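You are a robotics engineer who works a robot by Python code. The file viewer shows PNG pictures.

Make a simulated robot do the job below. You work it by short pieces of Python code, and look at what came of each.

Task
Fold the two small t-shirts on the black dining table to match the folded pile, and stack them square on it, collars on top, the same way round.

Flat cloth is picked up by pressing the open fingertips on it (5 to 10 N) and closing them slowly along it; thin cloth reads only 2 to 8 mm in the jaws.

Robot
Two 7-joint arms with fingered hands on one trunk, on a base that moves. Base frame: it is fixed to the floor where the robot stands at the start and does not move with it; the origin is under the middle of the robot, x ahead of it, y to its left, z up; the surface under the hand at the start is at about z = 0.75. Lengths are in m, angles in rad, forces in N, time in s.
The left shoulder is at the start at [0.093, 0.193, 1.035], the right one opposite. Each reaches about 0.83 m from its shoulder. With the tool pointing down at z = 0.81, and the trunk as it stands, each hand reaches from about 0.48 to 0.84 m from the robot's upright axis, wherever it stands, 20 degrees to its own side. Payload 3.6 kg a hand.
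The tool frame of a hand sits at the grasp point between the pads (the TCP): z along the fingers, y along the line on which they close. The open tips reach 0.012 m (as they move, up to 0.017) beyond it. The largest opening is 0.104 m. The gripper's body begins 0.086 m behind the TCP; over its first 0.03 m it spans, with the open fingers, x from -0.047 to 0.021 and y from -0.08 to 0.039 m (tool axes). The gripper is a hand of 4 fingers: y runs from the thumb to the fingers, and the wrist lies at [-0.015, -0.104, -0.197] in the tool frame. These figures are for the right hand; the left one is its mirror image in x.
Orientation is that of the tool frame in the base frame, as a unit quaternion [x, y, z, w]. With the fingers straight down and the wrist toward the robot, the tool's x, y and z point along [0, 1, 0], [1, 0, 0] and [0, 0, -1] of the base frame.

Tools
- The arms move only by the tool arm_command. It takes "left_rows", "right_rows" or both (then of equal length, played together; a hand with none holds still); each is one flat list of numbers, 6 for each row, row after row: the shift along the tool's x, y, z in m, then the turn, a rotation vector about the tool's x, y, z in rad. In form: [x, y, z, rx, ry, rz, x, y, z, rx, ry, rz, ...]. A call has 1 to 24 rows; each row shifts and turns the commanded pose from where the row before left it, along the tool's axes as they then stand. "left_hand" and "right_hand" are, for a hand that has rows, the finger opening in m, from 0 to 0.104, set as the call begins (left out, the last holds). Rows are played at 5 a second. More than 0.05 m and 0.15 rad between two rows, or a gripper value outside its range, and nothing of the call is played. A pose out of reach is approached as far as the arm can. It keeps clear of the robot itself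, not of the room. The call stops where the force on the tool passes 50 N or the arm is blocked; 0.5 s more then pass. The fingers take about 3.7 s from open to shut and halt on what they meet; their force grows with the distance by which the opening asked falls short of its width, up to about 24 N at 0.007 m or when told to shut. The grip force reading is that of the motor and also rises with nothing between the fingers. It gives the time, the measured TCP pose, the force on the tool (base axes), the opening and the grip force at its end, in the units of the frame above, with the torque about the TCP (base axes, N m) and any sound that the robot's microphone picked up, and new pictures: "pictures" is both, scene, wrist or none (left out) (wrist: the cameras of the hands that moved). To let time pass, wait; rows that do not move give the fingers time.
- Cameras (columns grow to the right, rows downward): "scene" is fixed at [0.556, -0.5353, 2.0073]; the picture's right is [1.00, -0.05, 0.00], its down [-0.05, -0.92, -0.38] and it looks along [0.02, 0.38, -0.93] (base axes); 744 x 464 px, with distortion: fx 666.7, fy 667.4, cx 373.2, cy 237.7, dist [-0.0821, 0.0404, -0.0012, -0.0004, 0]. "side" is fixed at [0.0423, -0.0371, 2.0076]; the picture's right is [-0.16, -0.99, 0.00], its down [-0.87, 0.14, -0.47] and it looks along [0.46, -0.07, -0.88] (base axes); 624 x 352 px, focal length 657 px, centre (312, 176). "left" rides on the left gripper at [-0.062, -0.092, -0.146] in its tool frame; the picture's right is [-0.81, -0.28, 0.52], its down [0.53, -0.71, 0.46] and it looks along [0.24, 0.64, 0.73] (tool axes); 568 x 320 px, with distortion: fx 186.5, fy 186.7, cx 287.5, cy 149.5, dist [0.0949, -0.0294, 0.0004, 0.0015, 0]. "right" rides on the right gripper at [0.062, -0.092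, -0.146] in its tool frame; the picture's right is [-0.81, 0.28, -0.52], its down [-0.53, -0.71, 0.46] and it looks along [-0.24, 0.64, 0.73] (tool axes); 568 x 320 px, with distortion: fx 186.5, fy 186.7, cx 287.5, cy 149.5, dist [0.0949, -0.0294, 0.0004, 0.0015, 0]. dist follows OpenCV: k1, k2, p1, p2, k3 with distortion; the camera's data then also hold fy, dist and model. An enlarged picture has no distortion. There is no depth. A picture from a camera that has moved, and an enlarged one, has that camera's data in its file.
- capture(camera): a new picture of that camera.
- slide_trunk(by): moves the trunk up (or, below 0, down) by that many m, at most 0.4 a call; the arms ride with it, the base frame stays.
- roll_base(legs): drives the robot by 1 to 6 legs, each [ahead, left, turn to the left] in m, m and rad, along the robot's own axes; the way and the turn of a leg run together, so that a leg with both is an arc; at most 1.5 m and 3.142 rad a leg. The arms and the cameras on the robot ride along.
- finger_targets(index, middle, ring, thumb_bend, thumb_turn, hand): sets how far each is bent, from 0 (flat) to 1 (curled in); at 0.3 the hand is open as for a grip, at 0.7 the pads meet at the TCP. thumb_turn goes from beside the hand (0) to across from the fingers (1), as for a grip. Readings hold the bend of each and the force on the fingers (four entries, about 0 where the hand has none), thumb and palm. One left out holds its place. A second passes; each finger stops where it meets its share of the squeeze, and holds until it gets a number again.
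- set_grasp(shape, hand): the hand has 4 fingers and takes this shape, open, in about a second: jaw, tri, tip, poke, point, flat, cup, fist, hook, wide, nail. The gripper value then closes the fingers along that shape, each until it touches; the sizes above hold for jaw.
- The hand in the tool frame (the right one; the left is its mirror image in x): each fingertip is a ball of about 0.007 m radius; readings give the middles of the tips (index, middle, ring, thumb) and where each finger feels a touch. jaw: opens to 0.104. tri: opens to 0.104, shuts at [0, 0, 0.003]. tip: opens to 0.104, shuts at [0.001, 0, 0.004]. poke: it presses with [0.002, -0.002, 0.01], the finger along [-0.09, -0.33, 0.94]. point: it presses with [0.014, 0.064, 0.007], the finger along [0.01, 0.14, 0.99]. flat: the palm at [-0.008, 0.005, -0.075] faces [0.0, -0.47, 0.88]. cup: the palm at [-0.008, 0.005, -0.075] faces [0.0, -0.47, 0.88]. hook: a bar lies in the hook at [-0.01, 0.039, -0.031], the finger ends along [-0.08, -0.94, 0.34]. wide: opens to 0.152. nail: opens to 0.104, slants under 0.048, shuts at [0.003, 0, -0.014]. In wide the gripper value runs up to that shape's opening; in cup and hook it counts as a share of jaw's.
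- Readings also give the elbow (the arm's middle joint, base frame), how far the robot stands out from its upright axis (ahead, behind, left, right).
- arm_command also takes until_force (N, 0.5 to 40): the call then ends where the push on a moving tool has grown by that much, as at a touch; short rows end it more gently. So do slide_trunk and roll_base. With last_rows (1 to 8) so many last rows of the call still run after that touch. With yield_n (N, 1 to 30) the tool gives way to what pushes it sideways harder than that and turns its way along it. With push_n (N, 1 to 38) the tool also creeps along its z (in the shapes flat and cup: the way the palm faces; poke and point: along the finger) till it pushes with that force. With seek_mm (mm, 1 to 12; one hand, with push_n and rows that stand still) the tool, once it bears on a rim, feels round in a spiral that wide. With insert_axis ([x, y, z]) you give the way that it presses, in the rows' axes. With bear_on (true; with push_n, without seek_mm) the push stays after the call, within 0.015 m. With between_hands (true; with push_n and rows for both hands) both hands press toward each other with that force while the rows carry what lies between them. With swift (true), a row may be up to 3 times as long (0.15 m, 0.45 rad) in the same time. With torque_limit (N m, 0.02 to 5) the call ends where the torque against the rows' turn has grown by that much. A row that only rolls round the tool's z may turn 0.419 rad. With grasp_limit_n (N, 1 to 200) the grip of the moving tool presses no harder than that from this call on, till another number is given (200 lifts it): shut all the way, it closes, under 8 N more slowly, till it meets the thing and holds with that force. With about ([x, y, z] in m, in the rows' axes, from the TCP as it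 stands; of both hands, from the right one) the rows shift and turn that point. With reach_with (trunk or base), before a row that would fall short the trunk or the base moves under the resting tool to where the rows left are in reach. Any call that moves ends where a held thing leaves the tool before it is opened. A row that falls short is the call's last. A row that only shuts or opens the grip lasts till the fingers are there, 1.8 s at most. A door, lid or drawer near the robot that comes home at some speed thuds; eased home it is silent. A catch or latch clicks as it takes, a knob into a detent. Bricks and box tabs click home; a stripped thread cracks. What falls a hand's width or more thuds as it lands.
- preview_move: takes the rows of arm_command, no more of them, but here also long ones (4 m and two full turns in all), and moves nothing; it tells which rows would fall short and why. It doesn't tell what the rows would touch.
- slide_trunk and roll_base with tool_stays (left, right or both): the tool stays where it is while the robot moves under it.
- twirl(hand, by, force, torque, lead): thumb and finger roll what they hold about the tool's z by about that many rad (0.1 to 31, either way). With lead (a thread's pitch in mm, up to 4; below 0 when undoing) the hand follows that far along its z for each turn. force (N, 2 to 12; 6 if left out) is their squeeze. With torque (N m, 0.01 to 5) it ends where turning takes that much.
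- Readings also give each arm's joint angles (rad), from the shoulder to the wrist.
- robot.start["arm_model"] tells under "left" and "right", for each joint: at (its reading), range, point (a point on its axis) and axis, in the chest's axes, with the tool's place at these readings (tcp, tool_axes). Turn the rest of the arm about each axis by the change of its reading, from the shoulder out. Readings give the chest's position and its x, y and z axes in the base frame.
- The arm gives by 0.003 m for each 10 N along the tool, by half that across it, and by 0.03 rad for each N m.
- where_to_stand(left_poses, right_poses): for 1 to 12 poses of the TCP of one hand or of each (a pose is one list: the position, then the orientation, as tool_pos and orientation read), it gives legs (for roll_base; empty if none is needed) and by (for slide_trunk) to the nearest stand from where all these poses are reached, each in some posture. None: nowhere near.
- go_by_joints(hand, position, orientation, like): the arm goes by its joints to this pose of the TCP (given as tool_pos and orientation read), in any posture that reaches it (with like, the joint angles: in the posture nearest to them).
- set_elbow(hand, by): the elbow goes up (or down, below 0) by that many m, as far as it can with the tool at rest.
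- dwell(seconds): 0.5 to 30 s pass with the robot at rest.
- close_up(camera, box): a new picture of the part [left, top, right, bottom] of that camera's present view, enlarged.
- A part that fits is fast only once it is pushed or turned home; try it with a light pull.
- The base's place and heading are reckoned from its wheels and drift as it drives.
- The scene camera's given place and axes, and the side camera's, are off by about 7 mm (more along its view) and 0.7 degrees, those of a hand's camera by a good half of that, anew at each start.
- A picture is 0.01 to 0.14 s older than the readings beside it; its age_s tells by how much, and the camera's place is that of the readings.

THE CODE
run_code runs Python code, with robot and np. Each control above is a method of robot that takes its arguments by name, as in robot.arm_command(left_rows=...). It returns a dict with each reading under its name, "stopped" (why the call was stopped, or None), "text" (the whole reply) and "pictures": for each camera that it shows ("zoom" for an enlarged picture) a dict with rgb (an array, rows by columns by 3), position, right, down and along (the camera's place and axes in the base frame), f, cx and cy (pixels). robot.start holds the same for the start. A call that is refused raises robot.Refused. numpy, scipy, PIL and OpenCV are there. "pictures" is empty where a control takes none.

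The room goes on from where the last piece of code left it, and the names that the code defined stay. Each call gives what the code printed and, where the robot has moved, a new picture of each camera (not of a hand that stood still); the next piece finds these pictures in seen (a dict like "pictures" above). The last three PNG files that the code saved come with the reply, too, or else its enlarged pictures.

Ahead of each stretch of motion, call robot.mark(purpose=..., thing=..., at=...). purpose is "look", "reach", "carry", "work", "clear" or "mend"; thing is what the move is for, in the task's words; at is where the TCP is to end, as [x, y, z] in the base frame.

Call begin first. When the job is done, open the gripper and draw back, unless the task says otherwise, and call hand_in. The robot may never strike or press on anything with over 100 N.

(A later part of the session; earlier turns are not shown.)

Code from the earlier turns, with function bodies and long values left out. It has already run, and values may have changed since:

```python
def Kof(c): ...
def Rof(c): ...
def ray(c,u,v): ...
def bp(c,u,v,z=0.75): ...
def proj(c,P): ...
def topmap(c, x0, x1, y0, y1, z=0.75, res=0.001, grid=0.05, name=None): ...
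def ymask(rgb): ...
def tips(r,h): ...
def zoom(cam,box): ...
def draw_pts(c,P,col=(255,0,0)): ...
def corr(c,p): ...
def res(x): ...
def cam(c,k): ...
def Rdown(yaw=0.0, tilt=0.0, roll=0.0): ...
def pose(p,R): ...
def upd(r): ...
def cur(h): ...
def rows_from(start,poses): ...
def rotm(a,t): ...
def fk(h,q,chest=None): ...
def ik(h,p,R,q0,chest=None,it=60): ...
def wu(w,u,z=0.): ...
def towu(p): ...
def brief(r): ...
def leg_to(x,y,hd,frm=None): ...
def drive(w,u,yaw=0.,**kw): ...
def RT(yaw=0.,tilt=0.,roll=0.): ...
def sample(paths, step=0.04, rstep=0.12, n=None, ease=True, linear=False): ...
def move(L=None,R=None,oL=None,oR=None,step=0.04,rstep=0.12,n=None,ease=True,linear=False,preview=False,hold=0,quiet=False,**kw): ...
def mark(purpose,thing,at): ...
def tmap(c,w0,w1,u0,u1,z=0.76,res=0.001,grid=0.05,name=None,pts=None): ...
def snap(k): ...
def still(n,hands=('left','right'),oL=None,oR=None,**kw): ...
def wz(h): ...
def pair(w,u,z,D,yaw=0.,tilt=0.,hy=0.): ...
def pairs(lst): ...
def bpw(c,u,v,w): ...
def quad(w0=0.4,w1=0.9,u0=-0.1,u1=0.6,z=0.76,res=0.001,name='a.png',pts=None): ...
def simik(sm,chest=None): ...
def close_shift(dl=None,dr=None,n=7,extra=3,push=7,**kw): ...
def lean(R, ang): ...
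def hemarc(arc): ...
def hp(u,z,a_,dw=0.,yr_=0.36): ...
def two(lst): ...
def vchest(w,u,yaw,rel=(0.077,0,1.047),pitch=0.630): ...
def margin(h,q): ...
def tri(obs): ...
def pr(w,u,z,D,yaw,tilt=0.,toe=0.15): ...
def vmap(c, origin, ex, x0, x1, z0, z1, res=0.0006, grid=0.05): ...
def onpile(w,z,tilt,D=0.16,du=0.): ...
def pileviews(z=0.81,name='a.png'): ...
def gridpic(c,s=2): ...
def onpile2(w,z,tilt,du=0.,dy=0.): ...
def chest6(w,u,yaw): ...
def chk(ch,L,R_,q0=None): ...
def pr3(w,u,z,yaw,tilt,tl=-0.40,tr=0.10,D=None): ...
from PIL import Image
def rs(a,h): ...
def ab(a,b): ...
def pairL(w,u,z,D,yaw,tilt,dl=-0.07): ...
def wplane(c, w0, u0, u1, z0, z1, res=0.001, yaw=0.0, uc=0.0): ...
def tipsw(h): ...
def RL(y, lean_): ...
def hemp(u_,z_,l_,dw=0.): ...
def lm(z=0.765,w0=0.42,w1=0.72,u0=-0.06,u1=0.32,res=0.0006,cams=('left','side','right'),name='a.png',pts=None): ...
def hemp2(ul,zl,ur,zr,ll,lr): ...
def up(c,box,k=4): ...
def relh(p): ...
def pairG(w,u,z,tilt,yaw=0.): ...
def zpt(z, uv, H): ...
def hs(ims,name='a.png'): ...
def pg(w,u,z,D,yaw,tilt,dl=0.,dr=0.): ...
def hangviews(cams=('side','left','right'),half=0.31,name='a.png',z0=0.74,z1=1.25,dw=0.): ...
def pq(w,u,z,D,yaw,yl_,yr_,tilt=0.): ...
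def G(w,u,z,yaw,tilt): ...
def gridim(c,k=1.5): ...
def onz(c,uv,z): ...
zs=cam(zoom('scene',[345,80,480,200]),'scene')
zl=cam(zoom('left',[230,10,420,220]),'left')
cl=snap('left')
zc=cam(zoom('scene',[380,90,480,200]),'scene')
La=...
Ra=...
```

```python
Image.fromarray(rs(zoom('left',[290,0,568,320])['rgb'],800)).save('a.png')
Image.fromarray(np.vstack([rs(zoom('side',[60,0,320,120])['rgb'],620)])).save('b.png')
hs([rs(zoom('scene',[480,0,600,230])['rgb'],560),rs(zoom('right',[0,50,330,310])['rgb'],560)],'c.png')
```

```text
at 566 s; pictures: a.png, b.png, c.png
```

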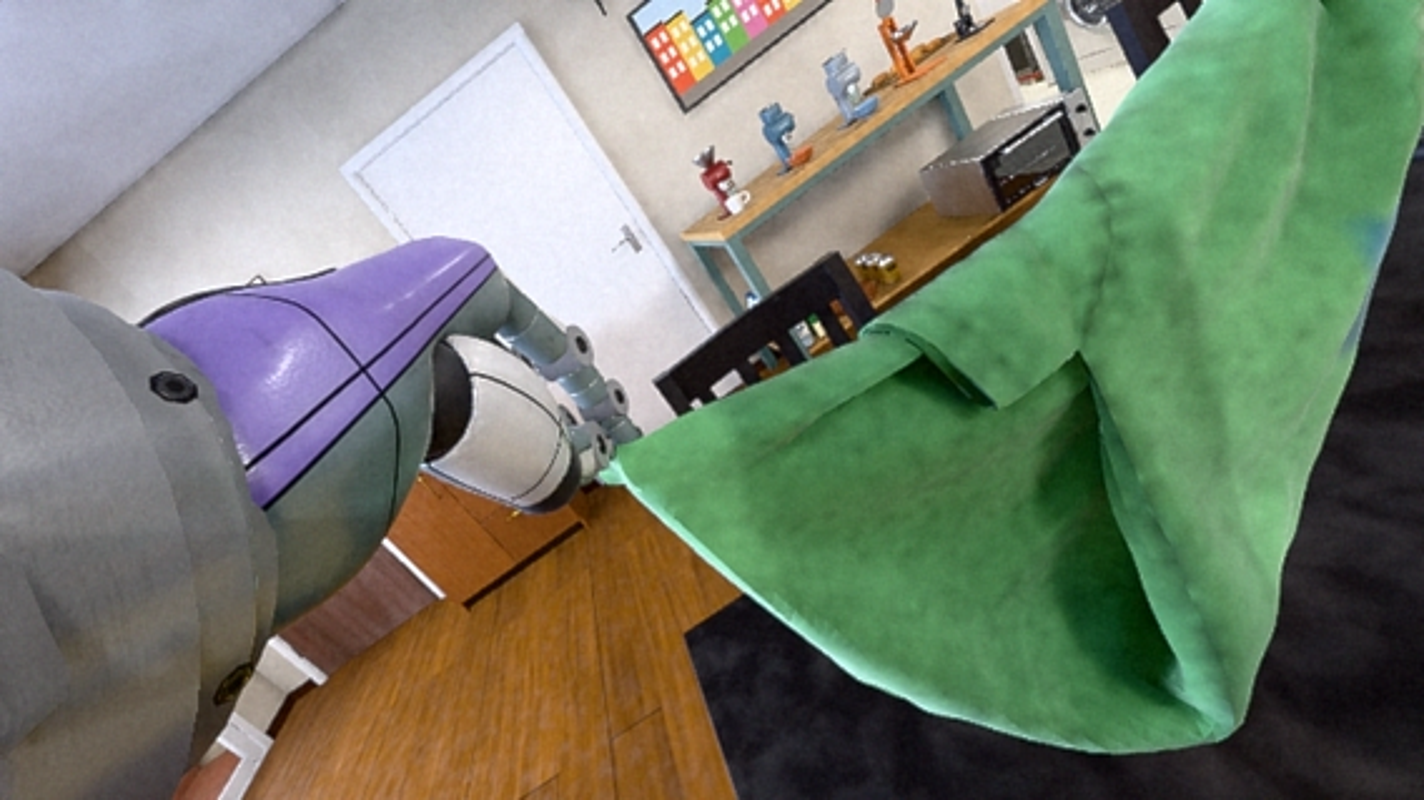

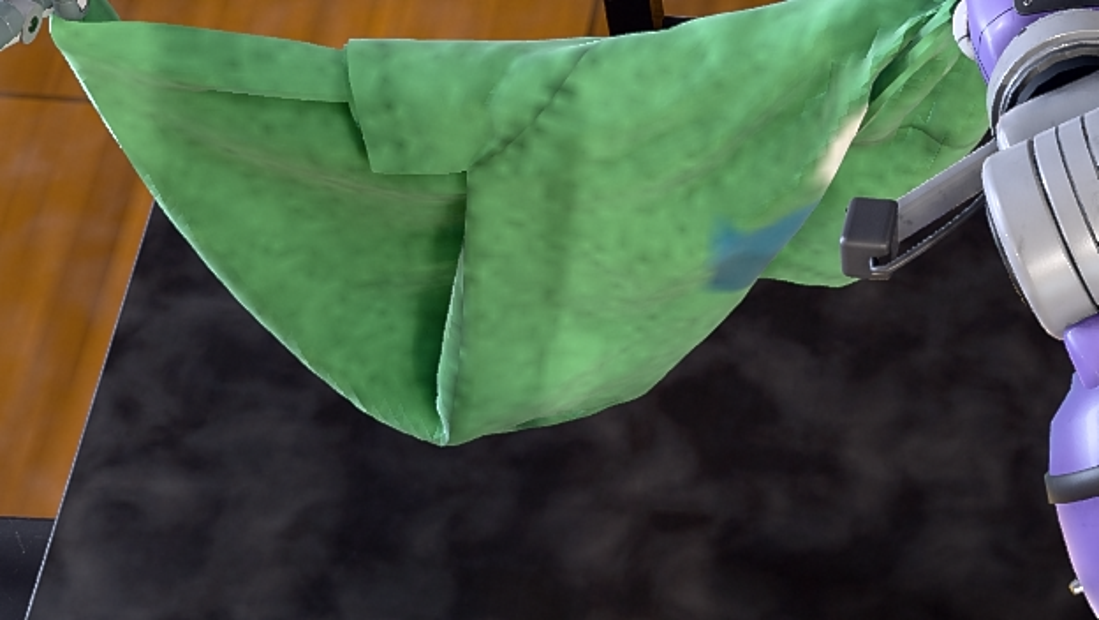

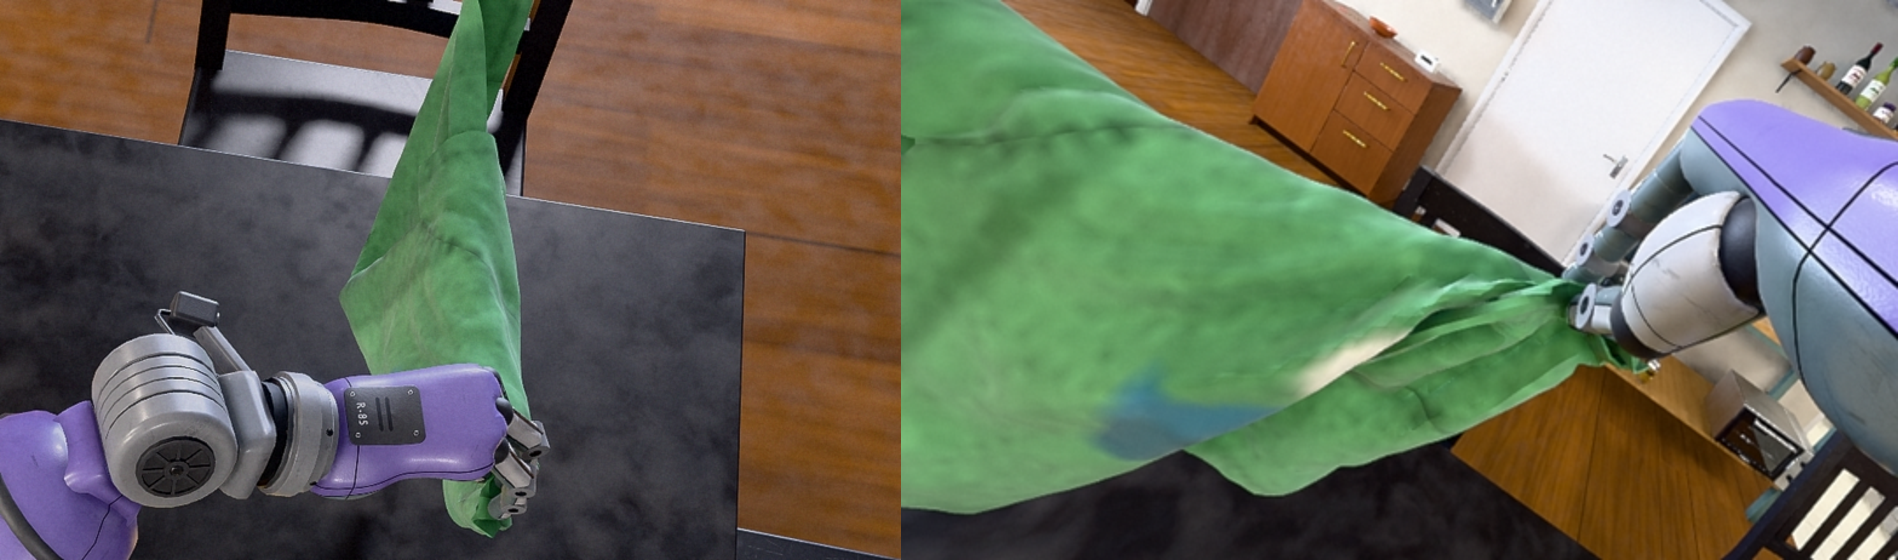

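```python
La=[(wu(0.785,0.44,1.27),RT(-0.25,0.65)),(wu(0.75,0.36,1.385),RT(-0.35,0.72))]
Ra=[(wu(0.795,0.105,1.10),RT(0.55,0.7)),(wu(0.75,0.225,1.035),RT(0.9,0.78))]
print([round(np.linalg.norm(a[0]-b[0]),3) for a,b in zip(La,Ra)])
sm=move(L=La,R=Ra,preview=True)
print([round(np.linalg.norm(a[0]-b[0]),3) for a,b in zip(sm['left'],sm['right'])])
print(chk(chest6(0.07,0.235,0),La,Ra))
```

```text
[np.float64(0.376), np.float64(0.375)]
N 8 ['every row is in reach']
[np.float64(0.381), np.float64(0.376), np.float64(0.375), np.float64(0.376), np.float64(0.372), np.float64(0.369), np.float64(0.371), np.float64(0.375)]
['left 0.65 0.48', 'right 0.92 1.00']
at 566 s; pictures: scene, side
```

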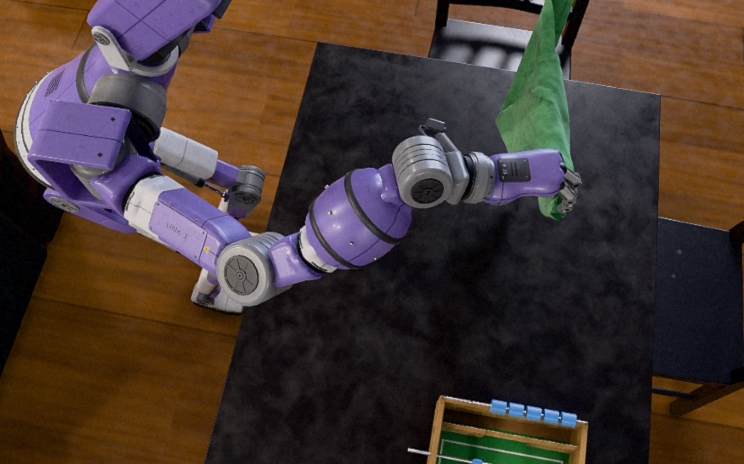

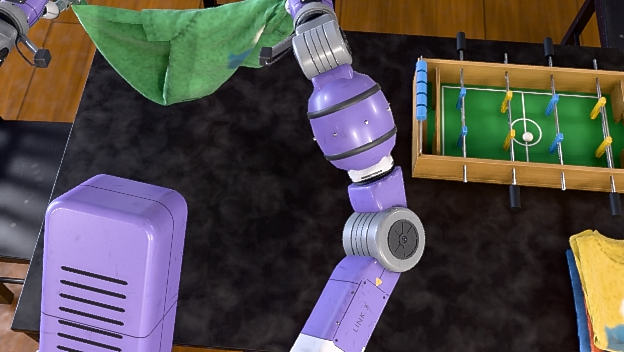

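```python
mark('mend','green t-shirt: tip it so the draped sleeve slides off',wu(0.75,0.36,1.385))
r=move(L=La,R=Ra,step=0.035)
Image.fromarray(np.hstack([wplane(snap(k),0.75,0.0,0.55,0.75,1.42) for k in('side','left','right')])).save('a.png')
```

```text
stopped: None | t 567.8 | base [0.1206, 0.2085, -0.235] | chest [0.1853, 0.1941, 1.1034]
  left wu [0.7497 0.3593] z 1.3846 yawT -0.35 F [0.2, -0.4, -0.9] open 0.0003 grip 24.3 ff [0.1, 0.0, 0.0, 0.0, 0.0, 0.1] q [2.73, 0.49, -1.23, 1.01, 1.37, -1.03, 0.28]
  right wu [0.7499 0.2242] z 1.0349 yawT 0.90 F [0.1, 0.7, 0.2] open 0.0 grip 24.4 ff [0.1, 0.0, 0.0, 0.1, 0.0, 0.1] q [1.7, 0.55, -0.81, 1.51, 1.44, -0.62, -0.3]
at 568 s; pictures: scene, right, left, side, a.png
```

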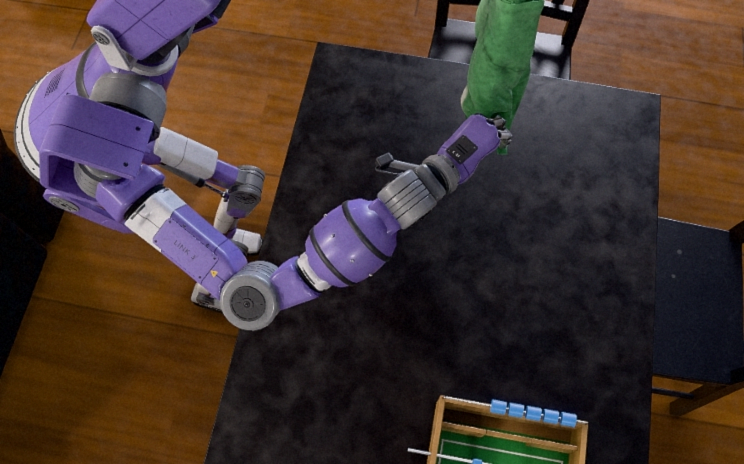

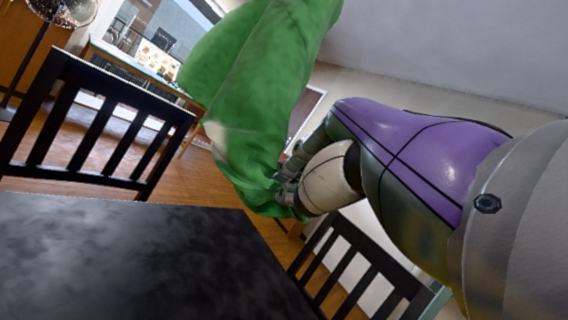

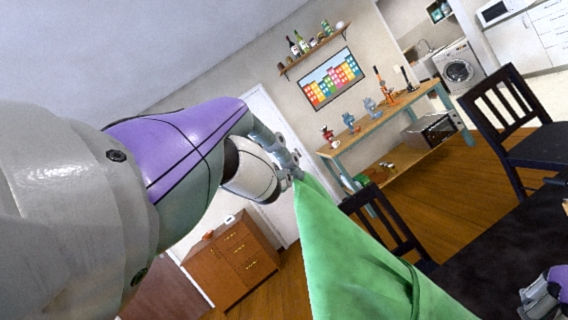

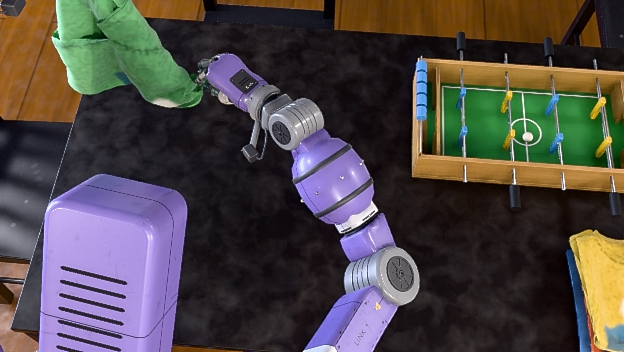

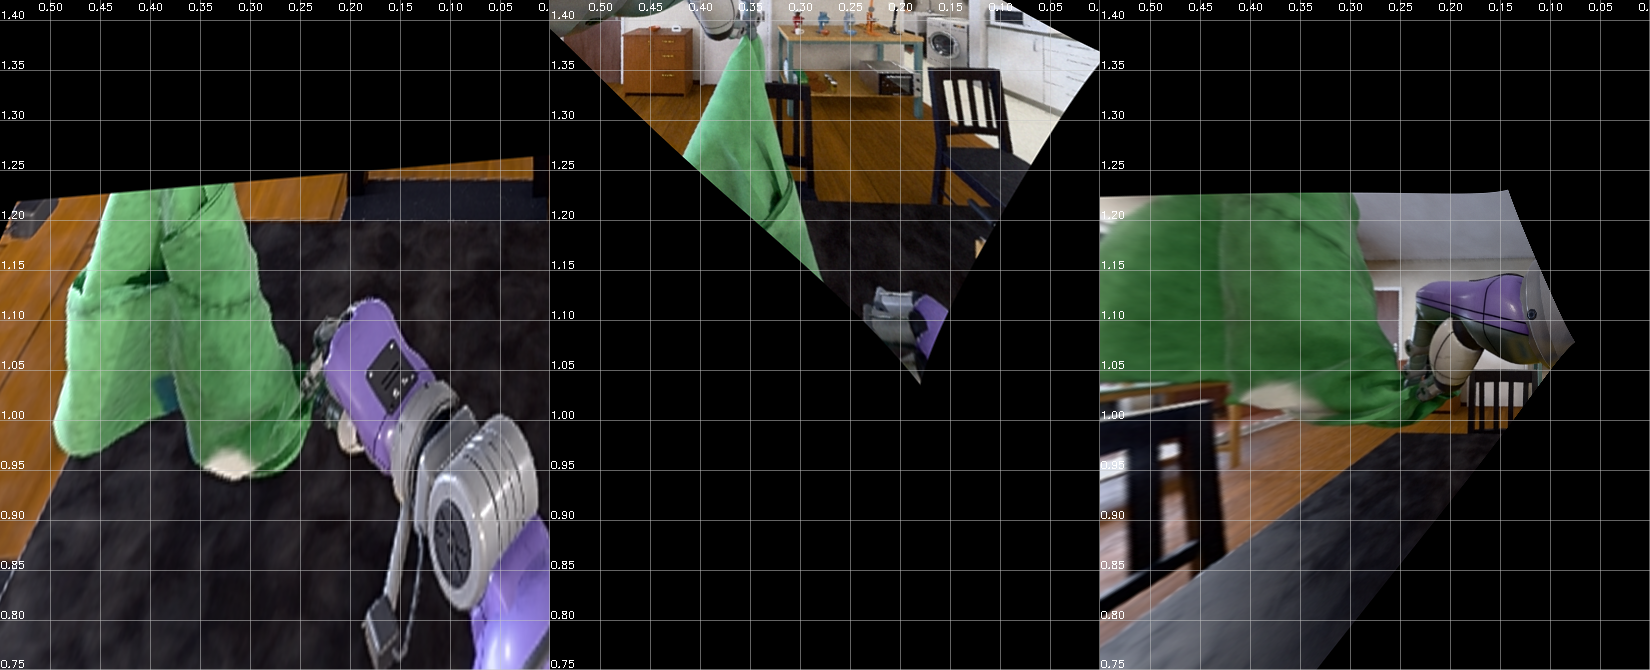

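```python
r=upd(robot.dwell(seconds=1.5)); brief(r)
hs([rs(zoom('side',[30,0,250,125])['rgb'],540),rs(zoom('left',[260,150,540,320])['rgb'],540)],'a.png')
hs([rs(zoom('scene',[440,0,570,170])['rgb'],540),rs(zoom('right',[130,0,400,240])['rgb'],540)],'b.png')
```

```text
stopped: None | t 569.9 | base [0.1206, 0.2085, -0.235] | chest [0.1853, 0.1942, 1.1034]
  left wu [0.7499 0.3596] z 1.3847 yawT -0.35 F [-0.2, -0.6, -0.5] open 0.0003 grip 24.4 ff [0.0, 0.0, 0.0, 0.0, 0.0, 0.1] q [2.73, 0.5, -1.23, 1.02, 1.36, -1.03, 0.28]
  right wu [0.75   0.2242] z 1.0348 yawT 0.89 F [0.3, 0.6, 0.4] open 0.0 grip 24.1 ff [0.1, 0.0, 0.0, 0.0, 0.0, 0.0] q [1.7, 0.55, -0.81, 1.51, 1.44, -0.62, -0.3]
at 570 s; pictures: scene, side, a.png, b.png
```

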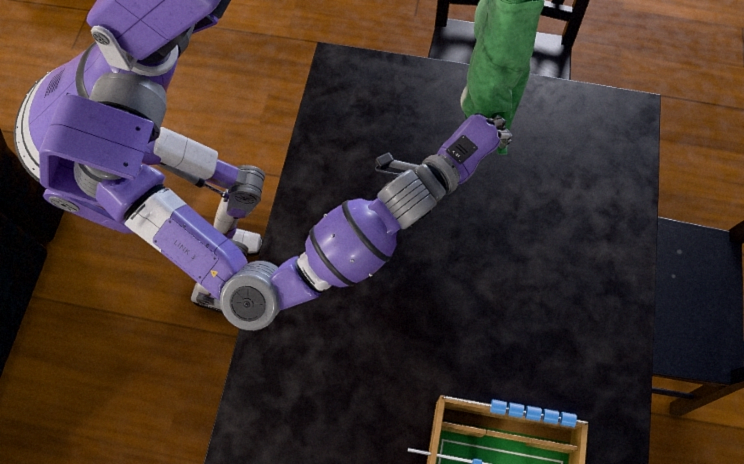

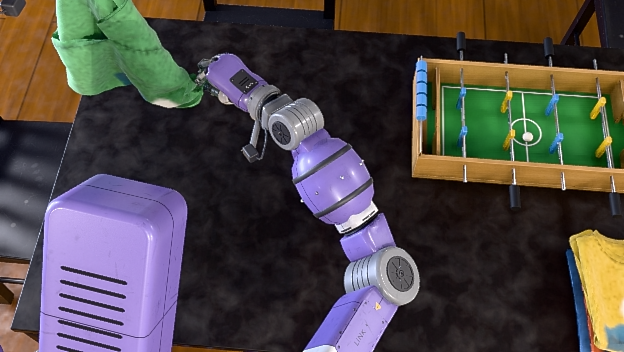

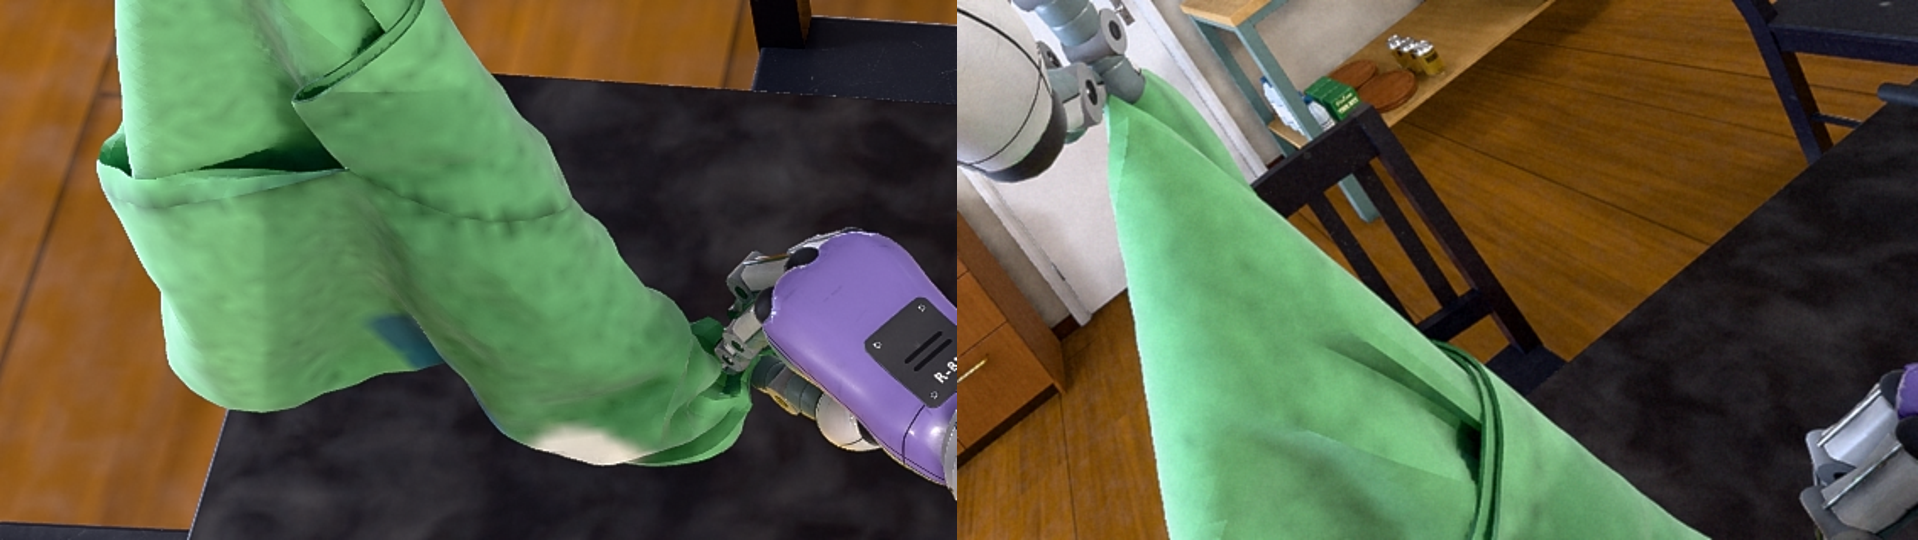

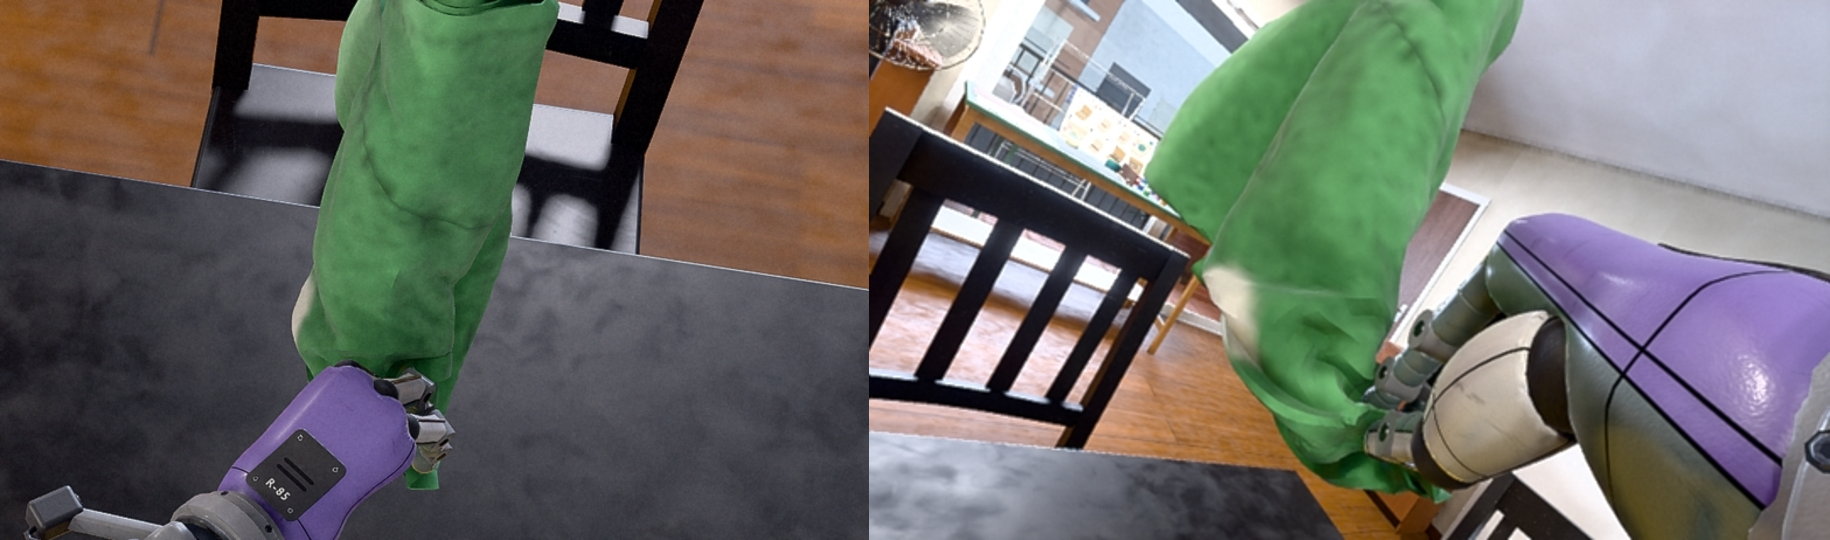

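```python
La=[(wu(0.76,0.46,1.27),RT(-0.4,0.65)),(wu(0.75,0.46,1.13),RT(-0.7,0.6)),(wu(0.735,0.355,1.0),RT(-1.0,0.7)),(wu(0.735,0.20,0.975),RT(-1.15,0.78))]
Ra=[(wu(0.73,0.11,1.14),RT(0.55,0.65)),(wu(0.69,0.12,1.27),RT(0.3,0.55)),(wu(0.67,0.20,1.335),RT(0.3,0.55)),(wu(0.665,0.24,1.34),RT(0.4,0.55))]
sm=move(L=La,R=Ra,preview=True)
print([float(round(np.linalg.norm(a[0]-b[0]),3)) for a,b in zip(sm['left'],sm['right'])])
print(chk(chest6(0.07,0.235,0),La,Ra))
```

```text
N 18 ['every row is in reach']
[0.371, 0.374, 0.38, 0.381, 0.369, 0.356, 0.356, 0.367, 0.377, 0.378, 0.377, 0.377, 0.375, 0.37, 0.368, 0.369, 0.372, 0.374]
['left 0.66 0.95 1.03 0.70', 'right 0.81 0.58 0.43 0.44']
at 570 s; pictures: scene, side
```

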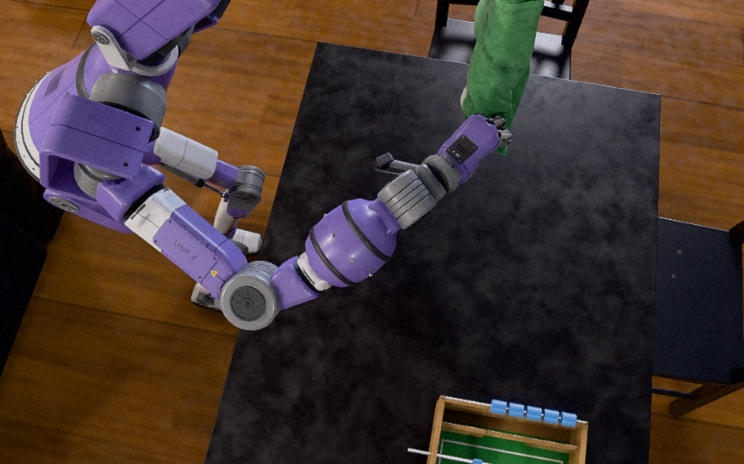

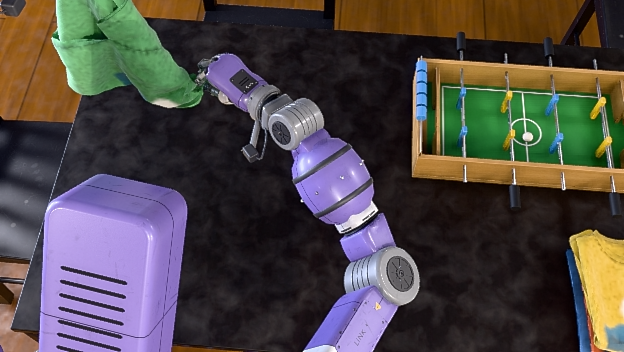

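```python
La[-1]=(wu(0.745,0.215,0.978),RT(-1.15,0.78))
mark('mend','green t-shirt: collar up so the sleeve hangs free',wu(0.745,0.215,0.978))
r=move(L=La,R=Ra,step=0.04)
cs={k:snap(k) for k in('scene','side','left','right')}
hs([rs(cs['left']['rgb'],540),rs(cs['right']['rgb'],540)],'a.png')
hs([rs(zoom('side',[40,0,300,220])['rgb'],540),rs(zoom('scene',[400,0,560,200])['rgb'],540)],'b.png')
```

```text
stopped: None | t 574.0 | base [0.1206, 0.2085, -0.235] | chest [0.1853, 0.1942, 1.1033]
  left wu [0.7455 0.2151] z 0.9781 yawT -1.15 F [-0.4, -0.5, 0.4] open 0.0003 grip 24.3 ff [0.1, 0.0, 0.1, 0.0, 0.0, 0.1] q [1.75, 0.48, -0.99, 1.23, 2.12, -0.67, -1.0]
  right wu [0.6647 0.2405] z 1.3399 yawT 0.41 F [0.3, 0.4, -0.6] open 0.0 grip 24.2 ff [0.1, 0.1, 0.0, 0.0, 0.1, 0.0] q [2.56, 0.27, -0.87, 1.32, 1.03, -1.48, 0.56]
at 576 s; pictures: scene, right, left, side, a.png, b.png
```

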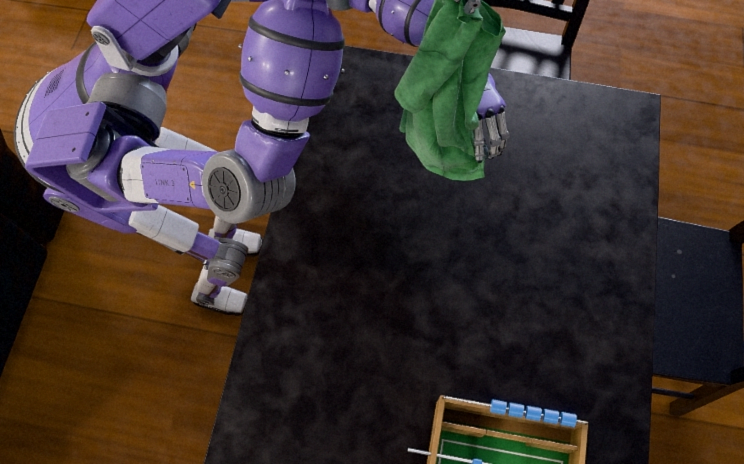

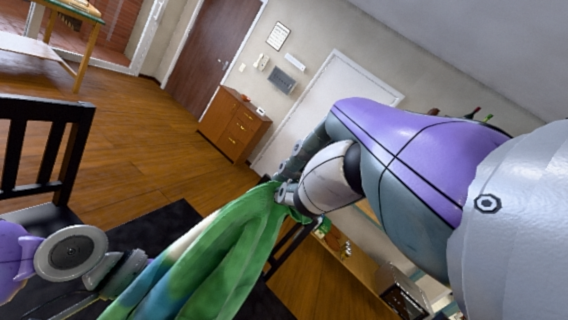

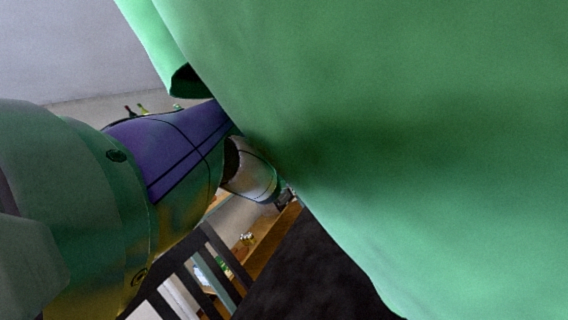

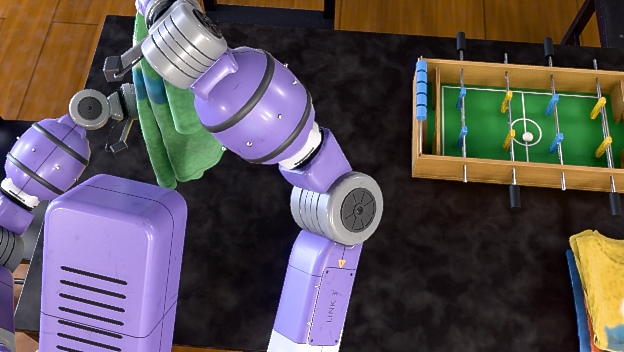

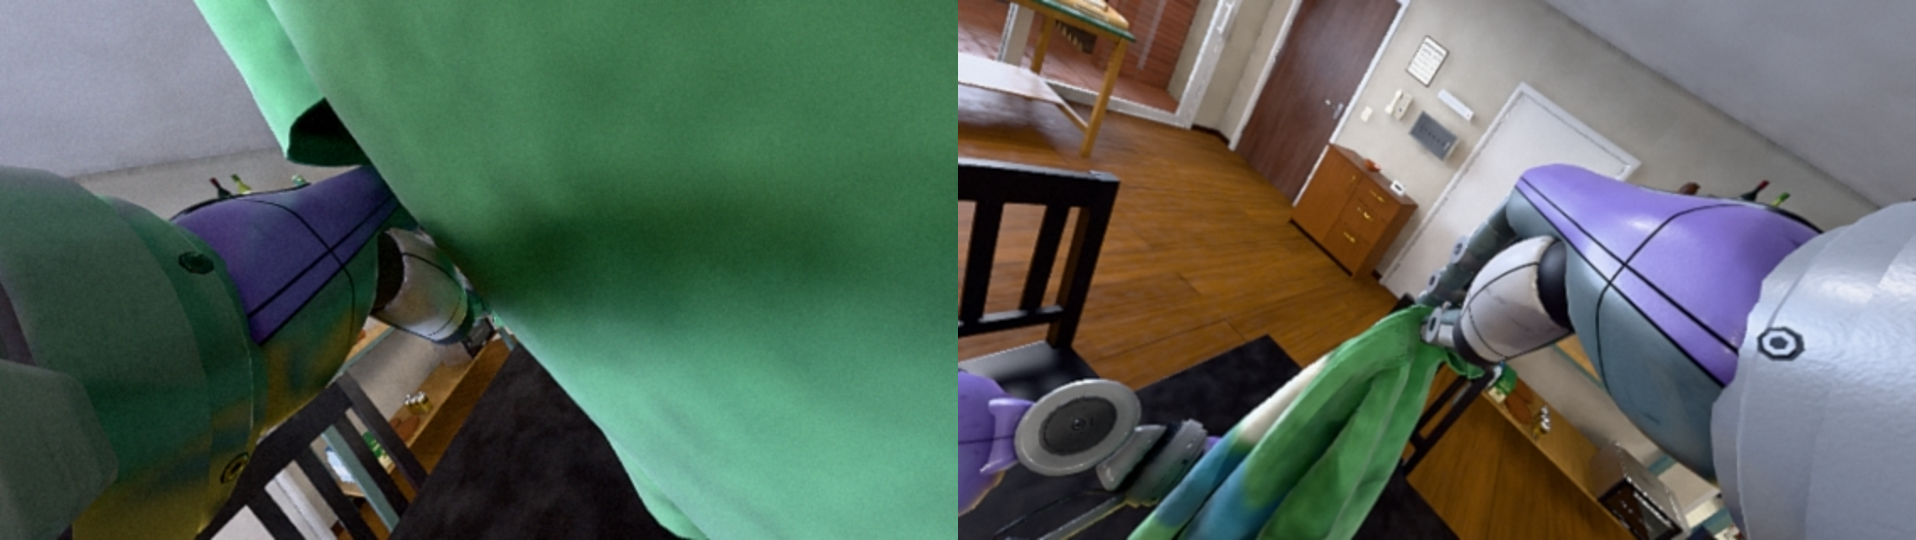

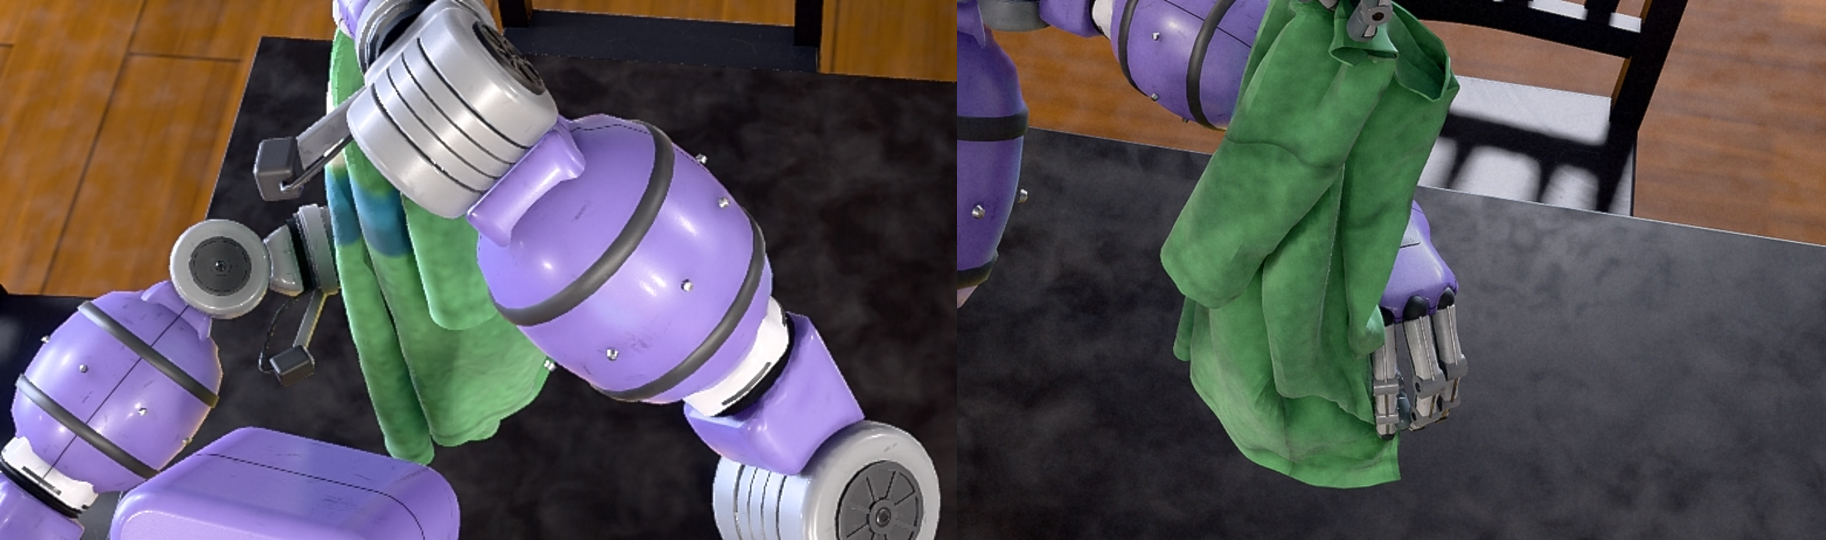

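```python
zs=cam(zoom('scene',[380,0,540,200]),'scene'); Image.fromarray(gridim(zs,2)).save('a.png')
zl=cam(zoom('left',[90,0,330,135]),'left'); Image.fromarray(gridim(zl,1.5)).save('b.png')
zr=cam(zoom('right',[60,160,350,320]),'right'); Image.fromarray(gridim(zr,2)).save('c.png')
print(cs['left']['position'],towu(cs['left']['position']))
```

```text
[0.68668955 0.18766605 1.01798055] [0.62210313 0.34604736]
at 576 s; pictures: a.png, b.png, c.png
```

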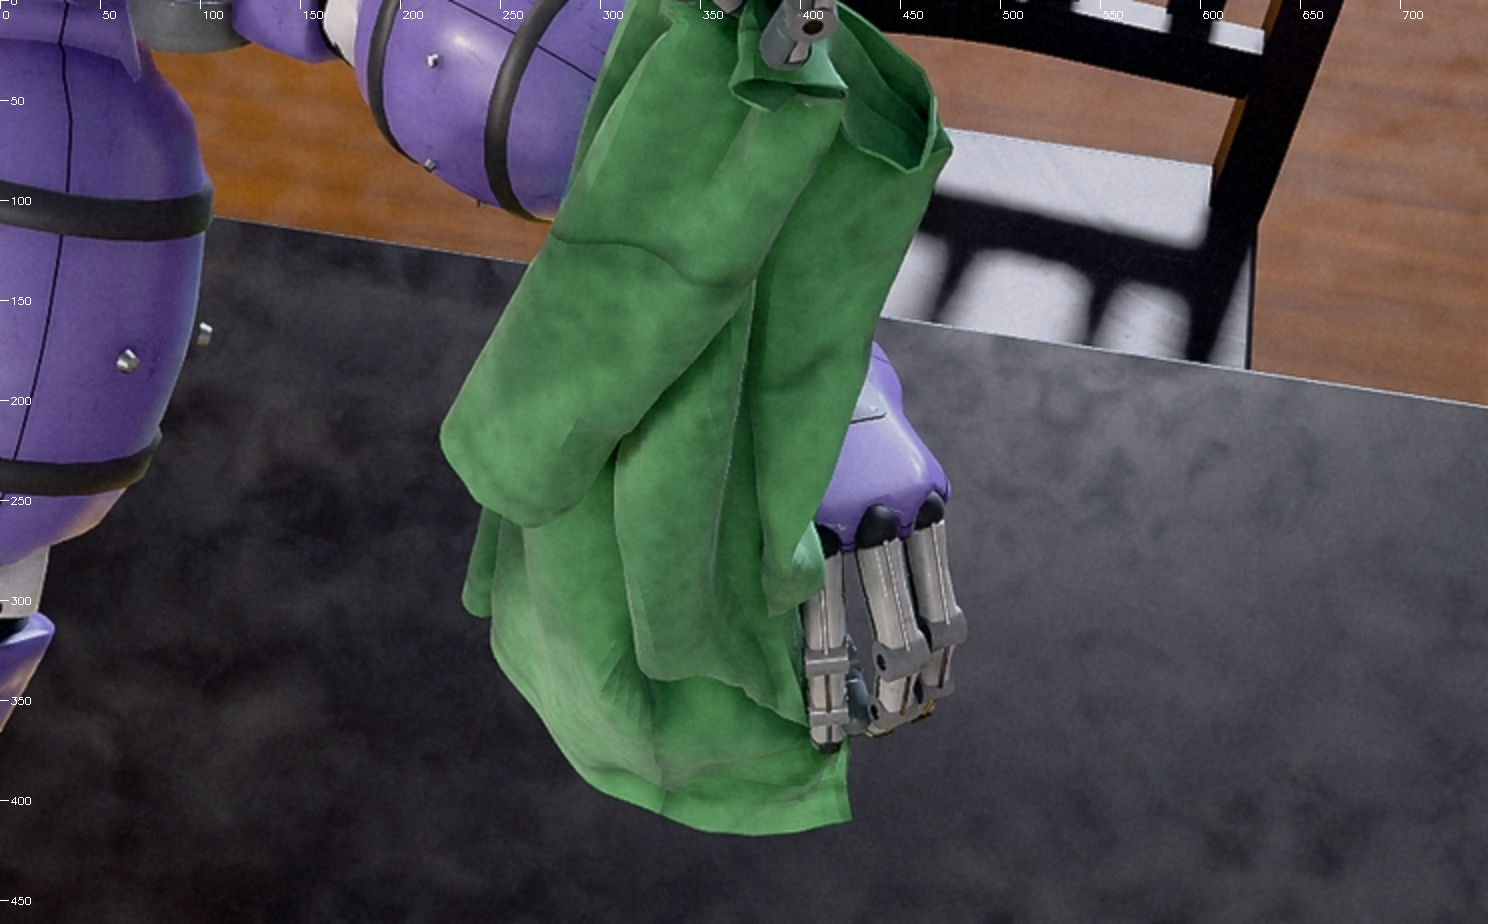

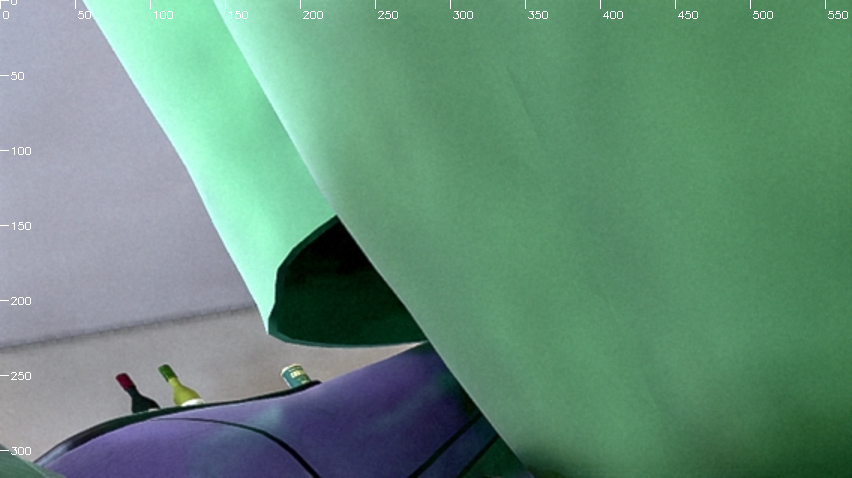

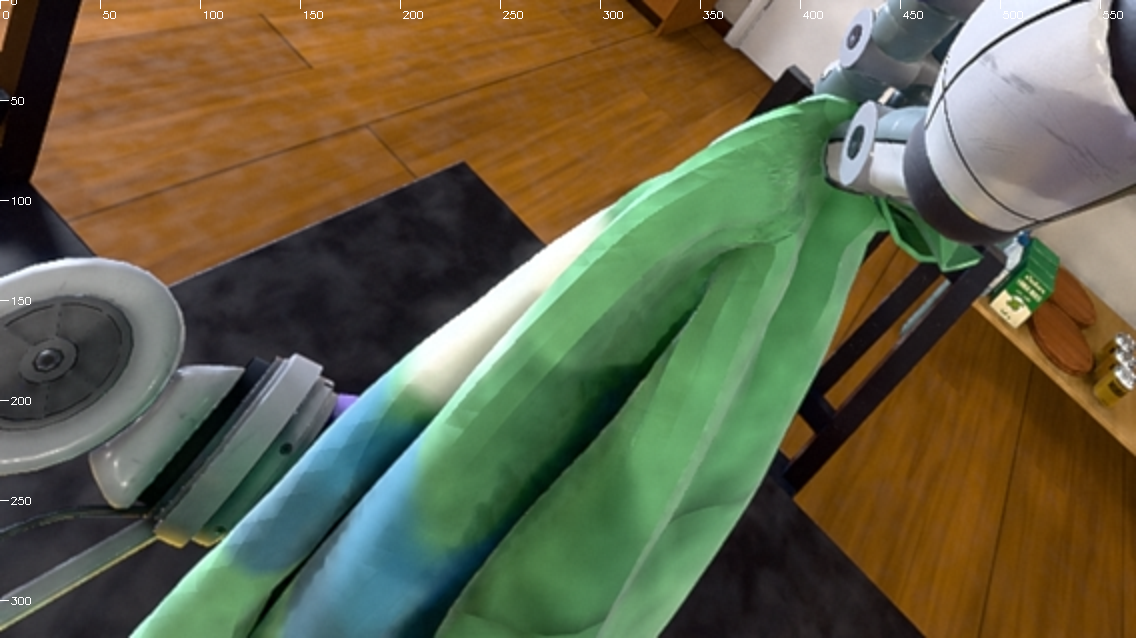

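```python
La=[(wu(0.775,0.205,0.975),RT(-1.05,0.78)),(wu(0.83,0.215,1.0),RT(-0.85,0.78)),(wu(0.86,0.27,1.07),RT(-0.65,0.75))]
Ra=[(wu(0.625,0.25,1.315),RT(0.9,0.5)),(wu(0.585,0.23,1.275),RT(1.3,0.45)),(wu(0.555,0.17,1.255),RT(1.35,0.4))]
sm=move(L=La,R=Ra,preview=True)
print([float(round(np.linalg.norm(a[0]-b[0]),3)) for a,b in zip(sm['left'],sm['right'])])
print(chk(chest6(0.07,0.235,0),La,Ra))
```

```text
N 12 ['every row is in reach']
[0.373, 0.374, 0.374, 0.374, 0.374, 0.372, 0.369, 0.368, 0.369, 0.365, 0.366, 0.37]
['left 0.77 0.70 0.76', 'right 0.51 0.54 0.48']
at 576 s; pictures: scene, side
```

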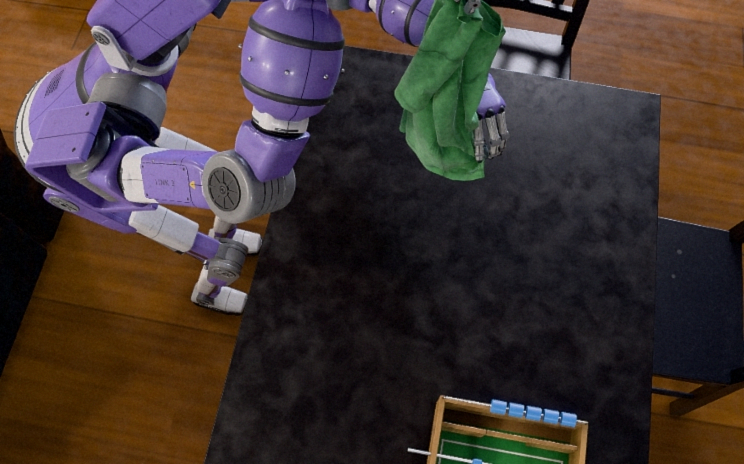

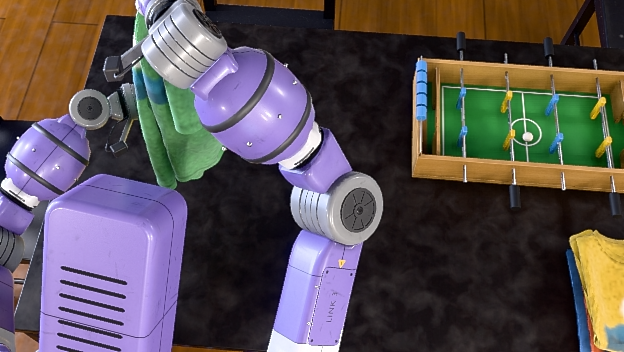

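```python
mark('mend','green t-shirt: draw the hem corner out behind the sleeve',wu(0.86,0.27,1.07))
r=move(L=La,R=Ra,step=0.035)
cs={k:snap(k) for k in('scene','side','left','right')}
hs([rs(cs['left']['rgb'],540),rs(cs['right']['rgb'],540)],'a.png')
hs([rs(zoom('side',[40,0,300,220])['rgb'],540),rs(zoom('scene',[360,0,600,200])['rgb'],540)],'b.png')
```

```text
stopped: None | t 579.4 | base [0.1206, 0.2085, -0.235] | chest [0.1855, 0.1942, 1.1031]
  left wu [0.8605 0.2709] z 1.0705 yawT -0.65 F [-0.4, -0.8, 0.2] open 0.0003 grip 24.1 ff [0.0, 0.0, 0.0, 0.1, 0.1, 0.1] q [2.17, 0.45, -1.42, 1.0, 1.8, -0.33, -0.3]
  right wu [0.5554 0.1701] z 1.2539 yawT 1.35 F [0.6, 0.7, -0.6] open 0.0 grip 23.9 ff [0.0, 0.0, 0.1, 0.0, 0.1, 0.1] q [2.22, 0.49, -0.5, 1.46, 1.82, -1.65, -0.17]
at 581 s; pictures: scene, right, left, side, a.png, b.png
```

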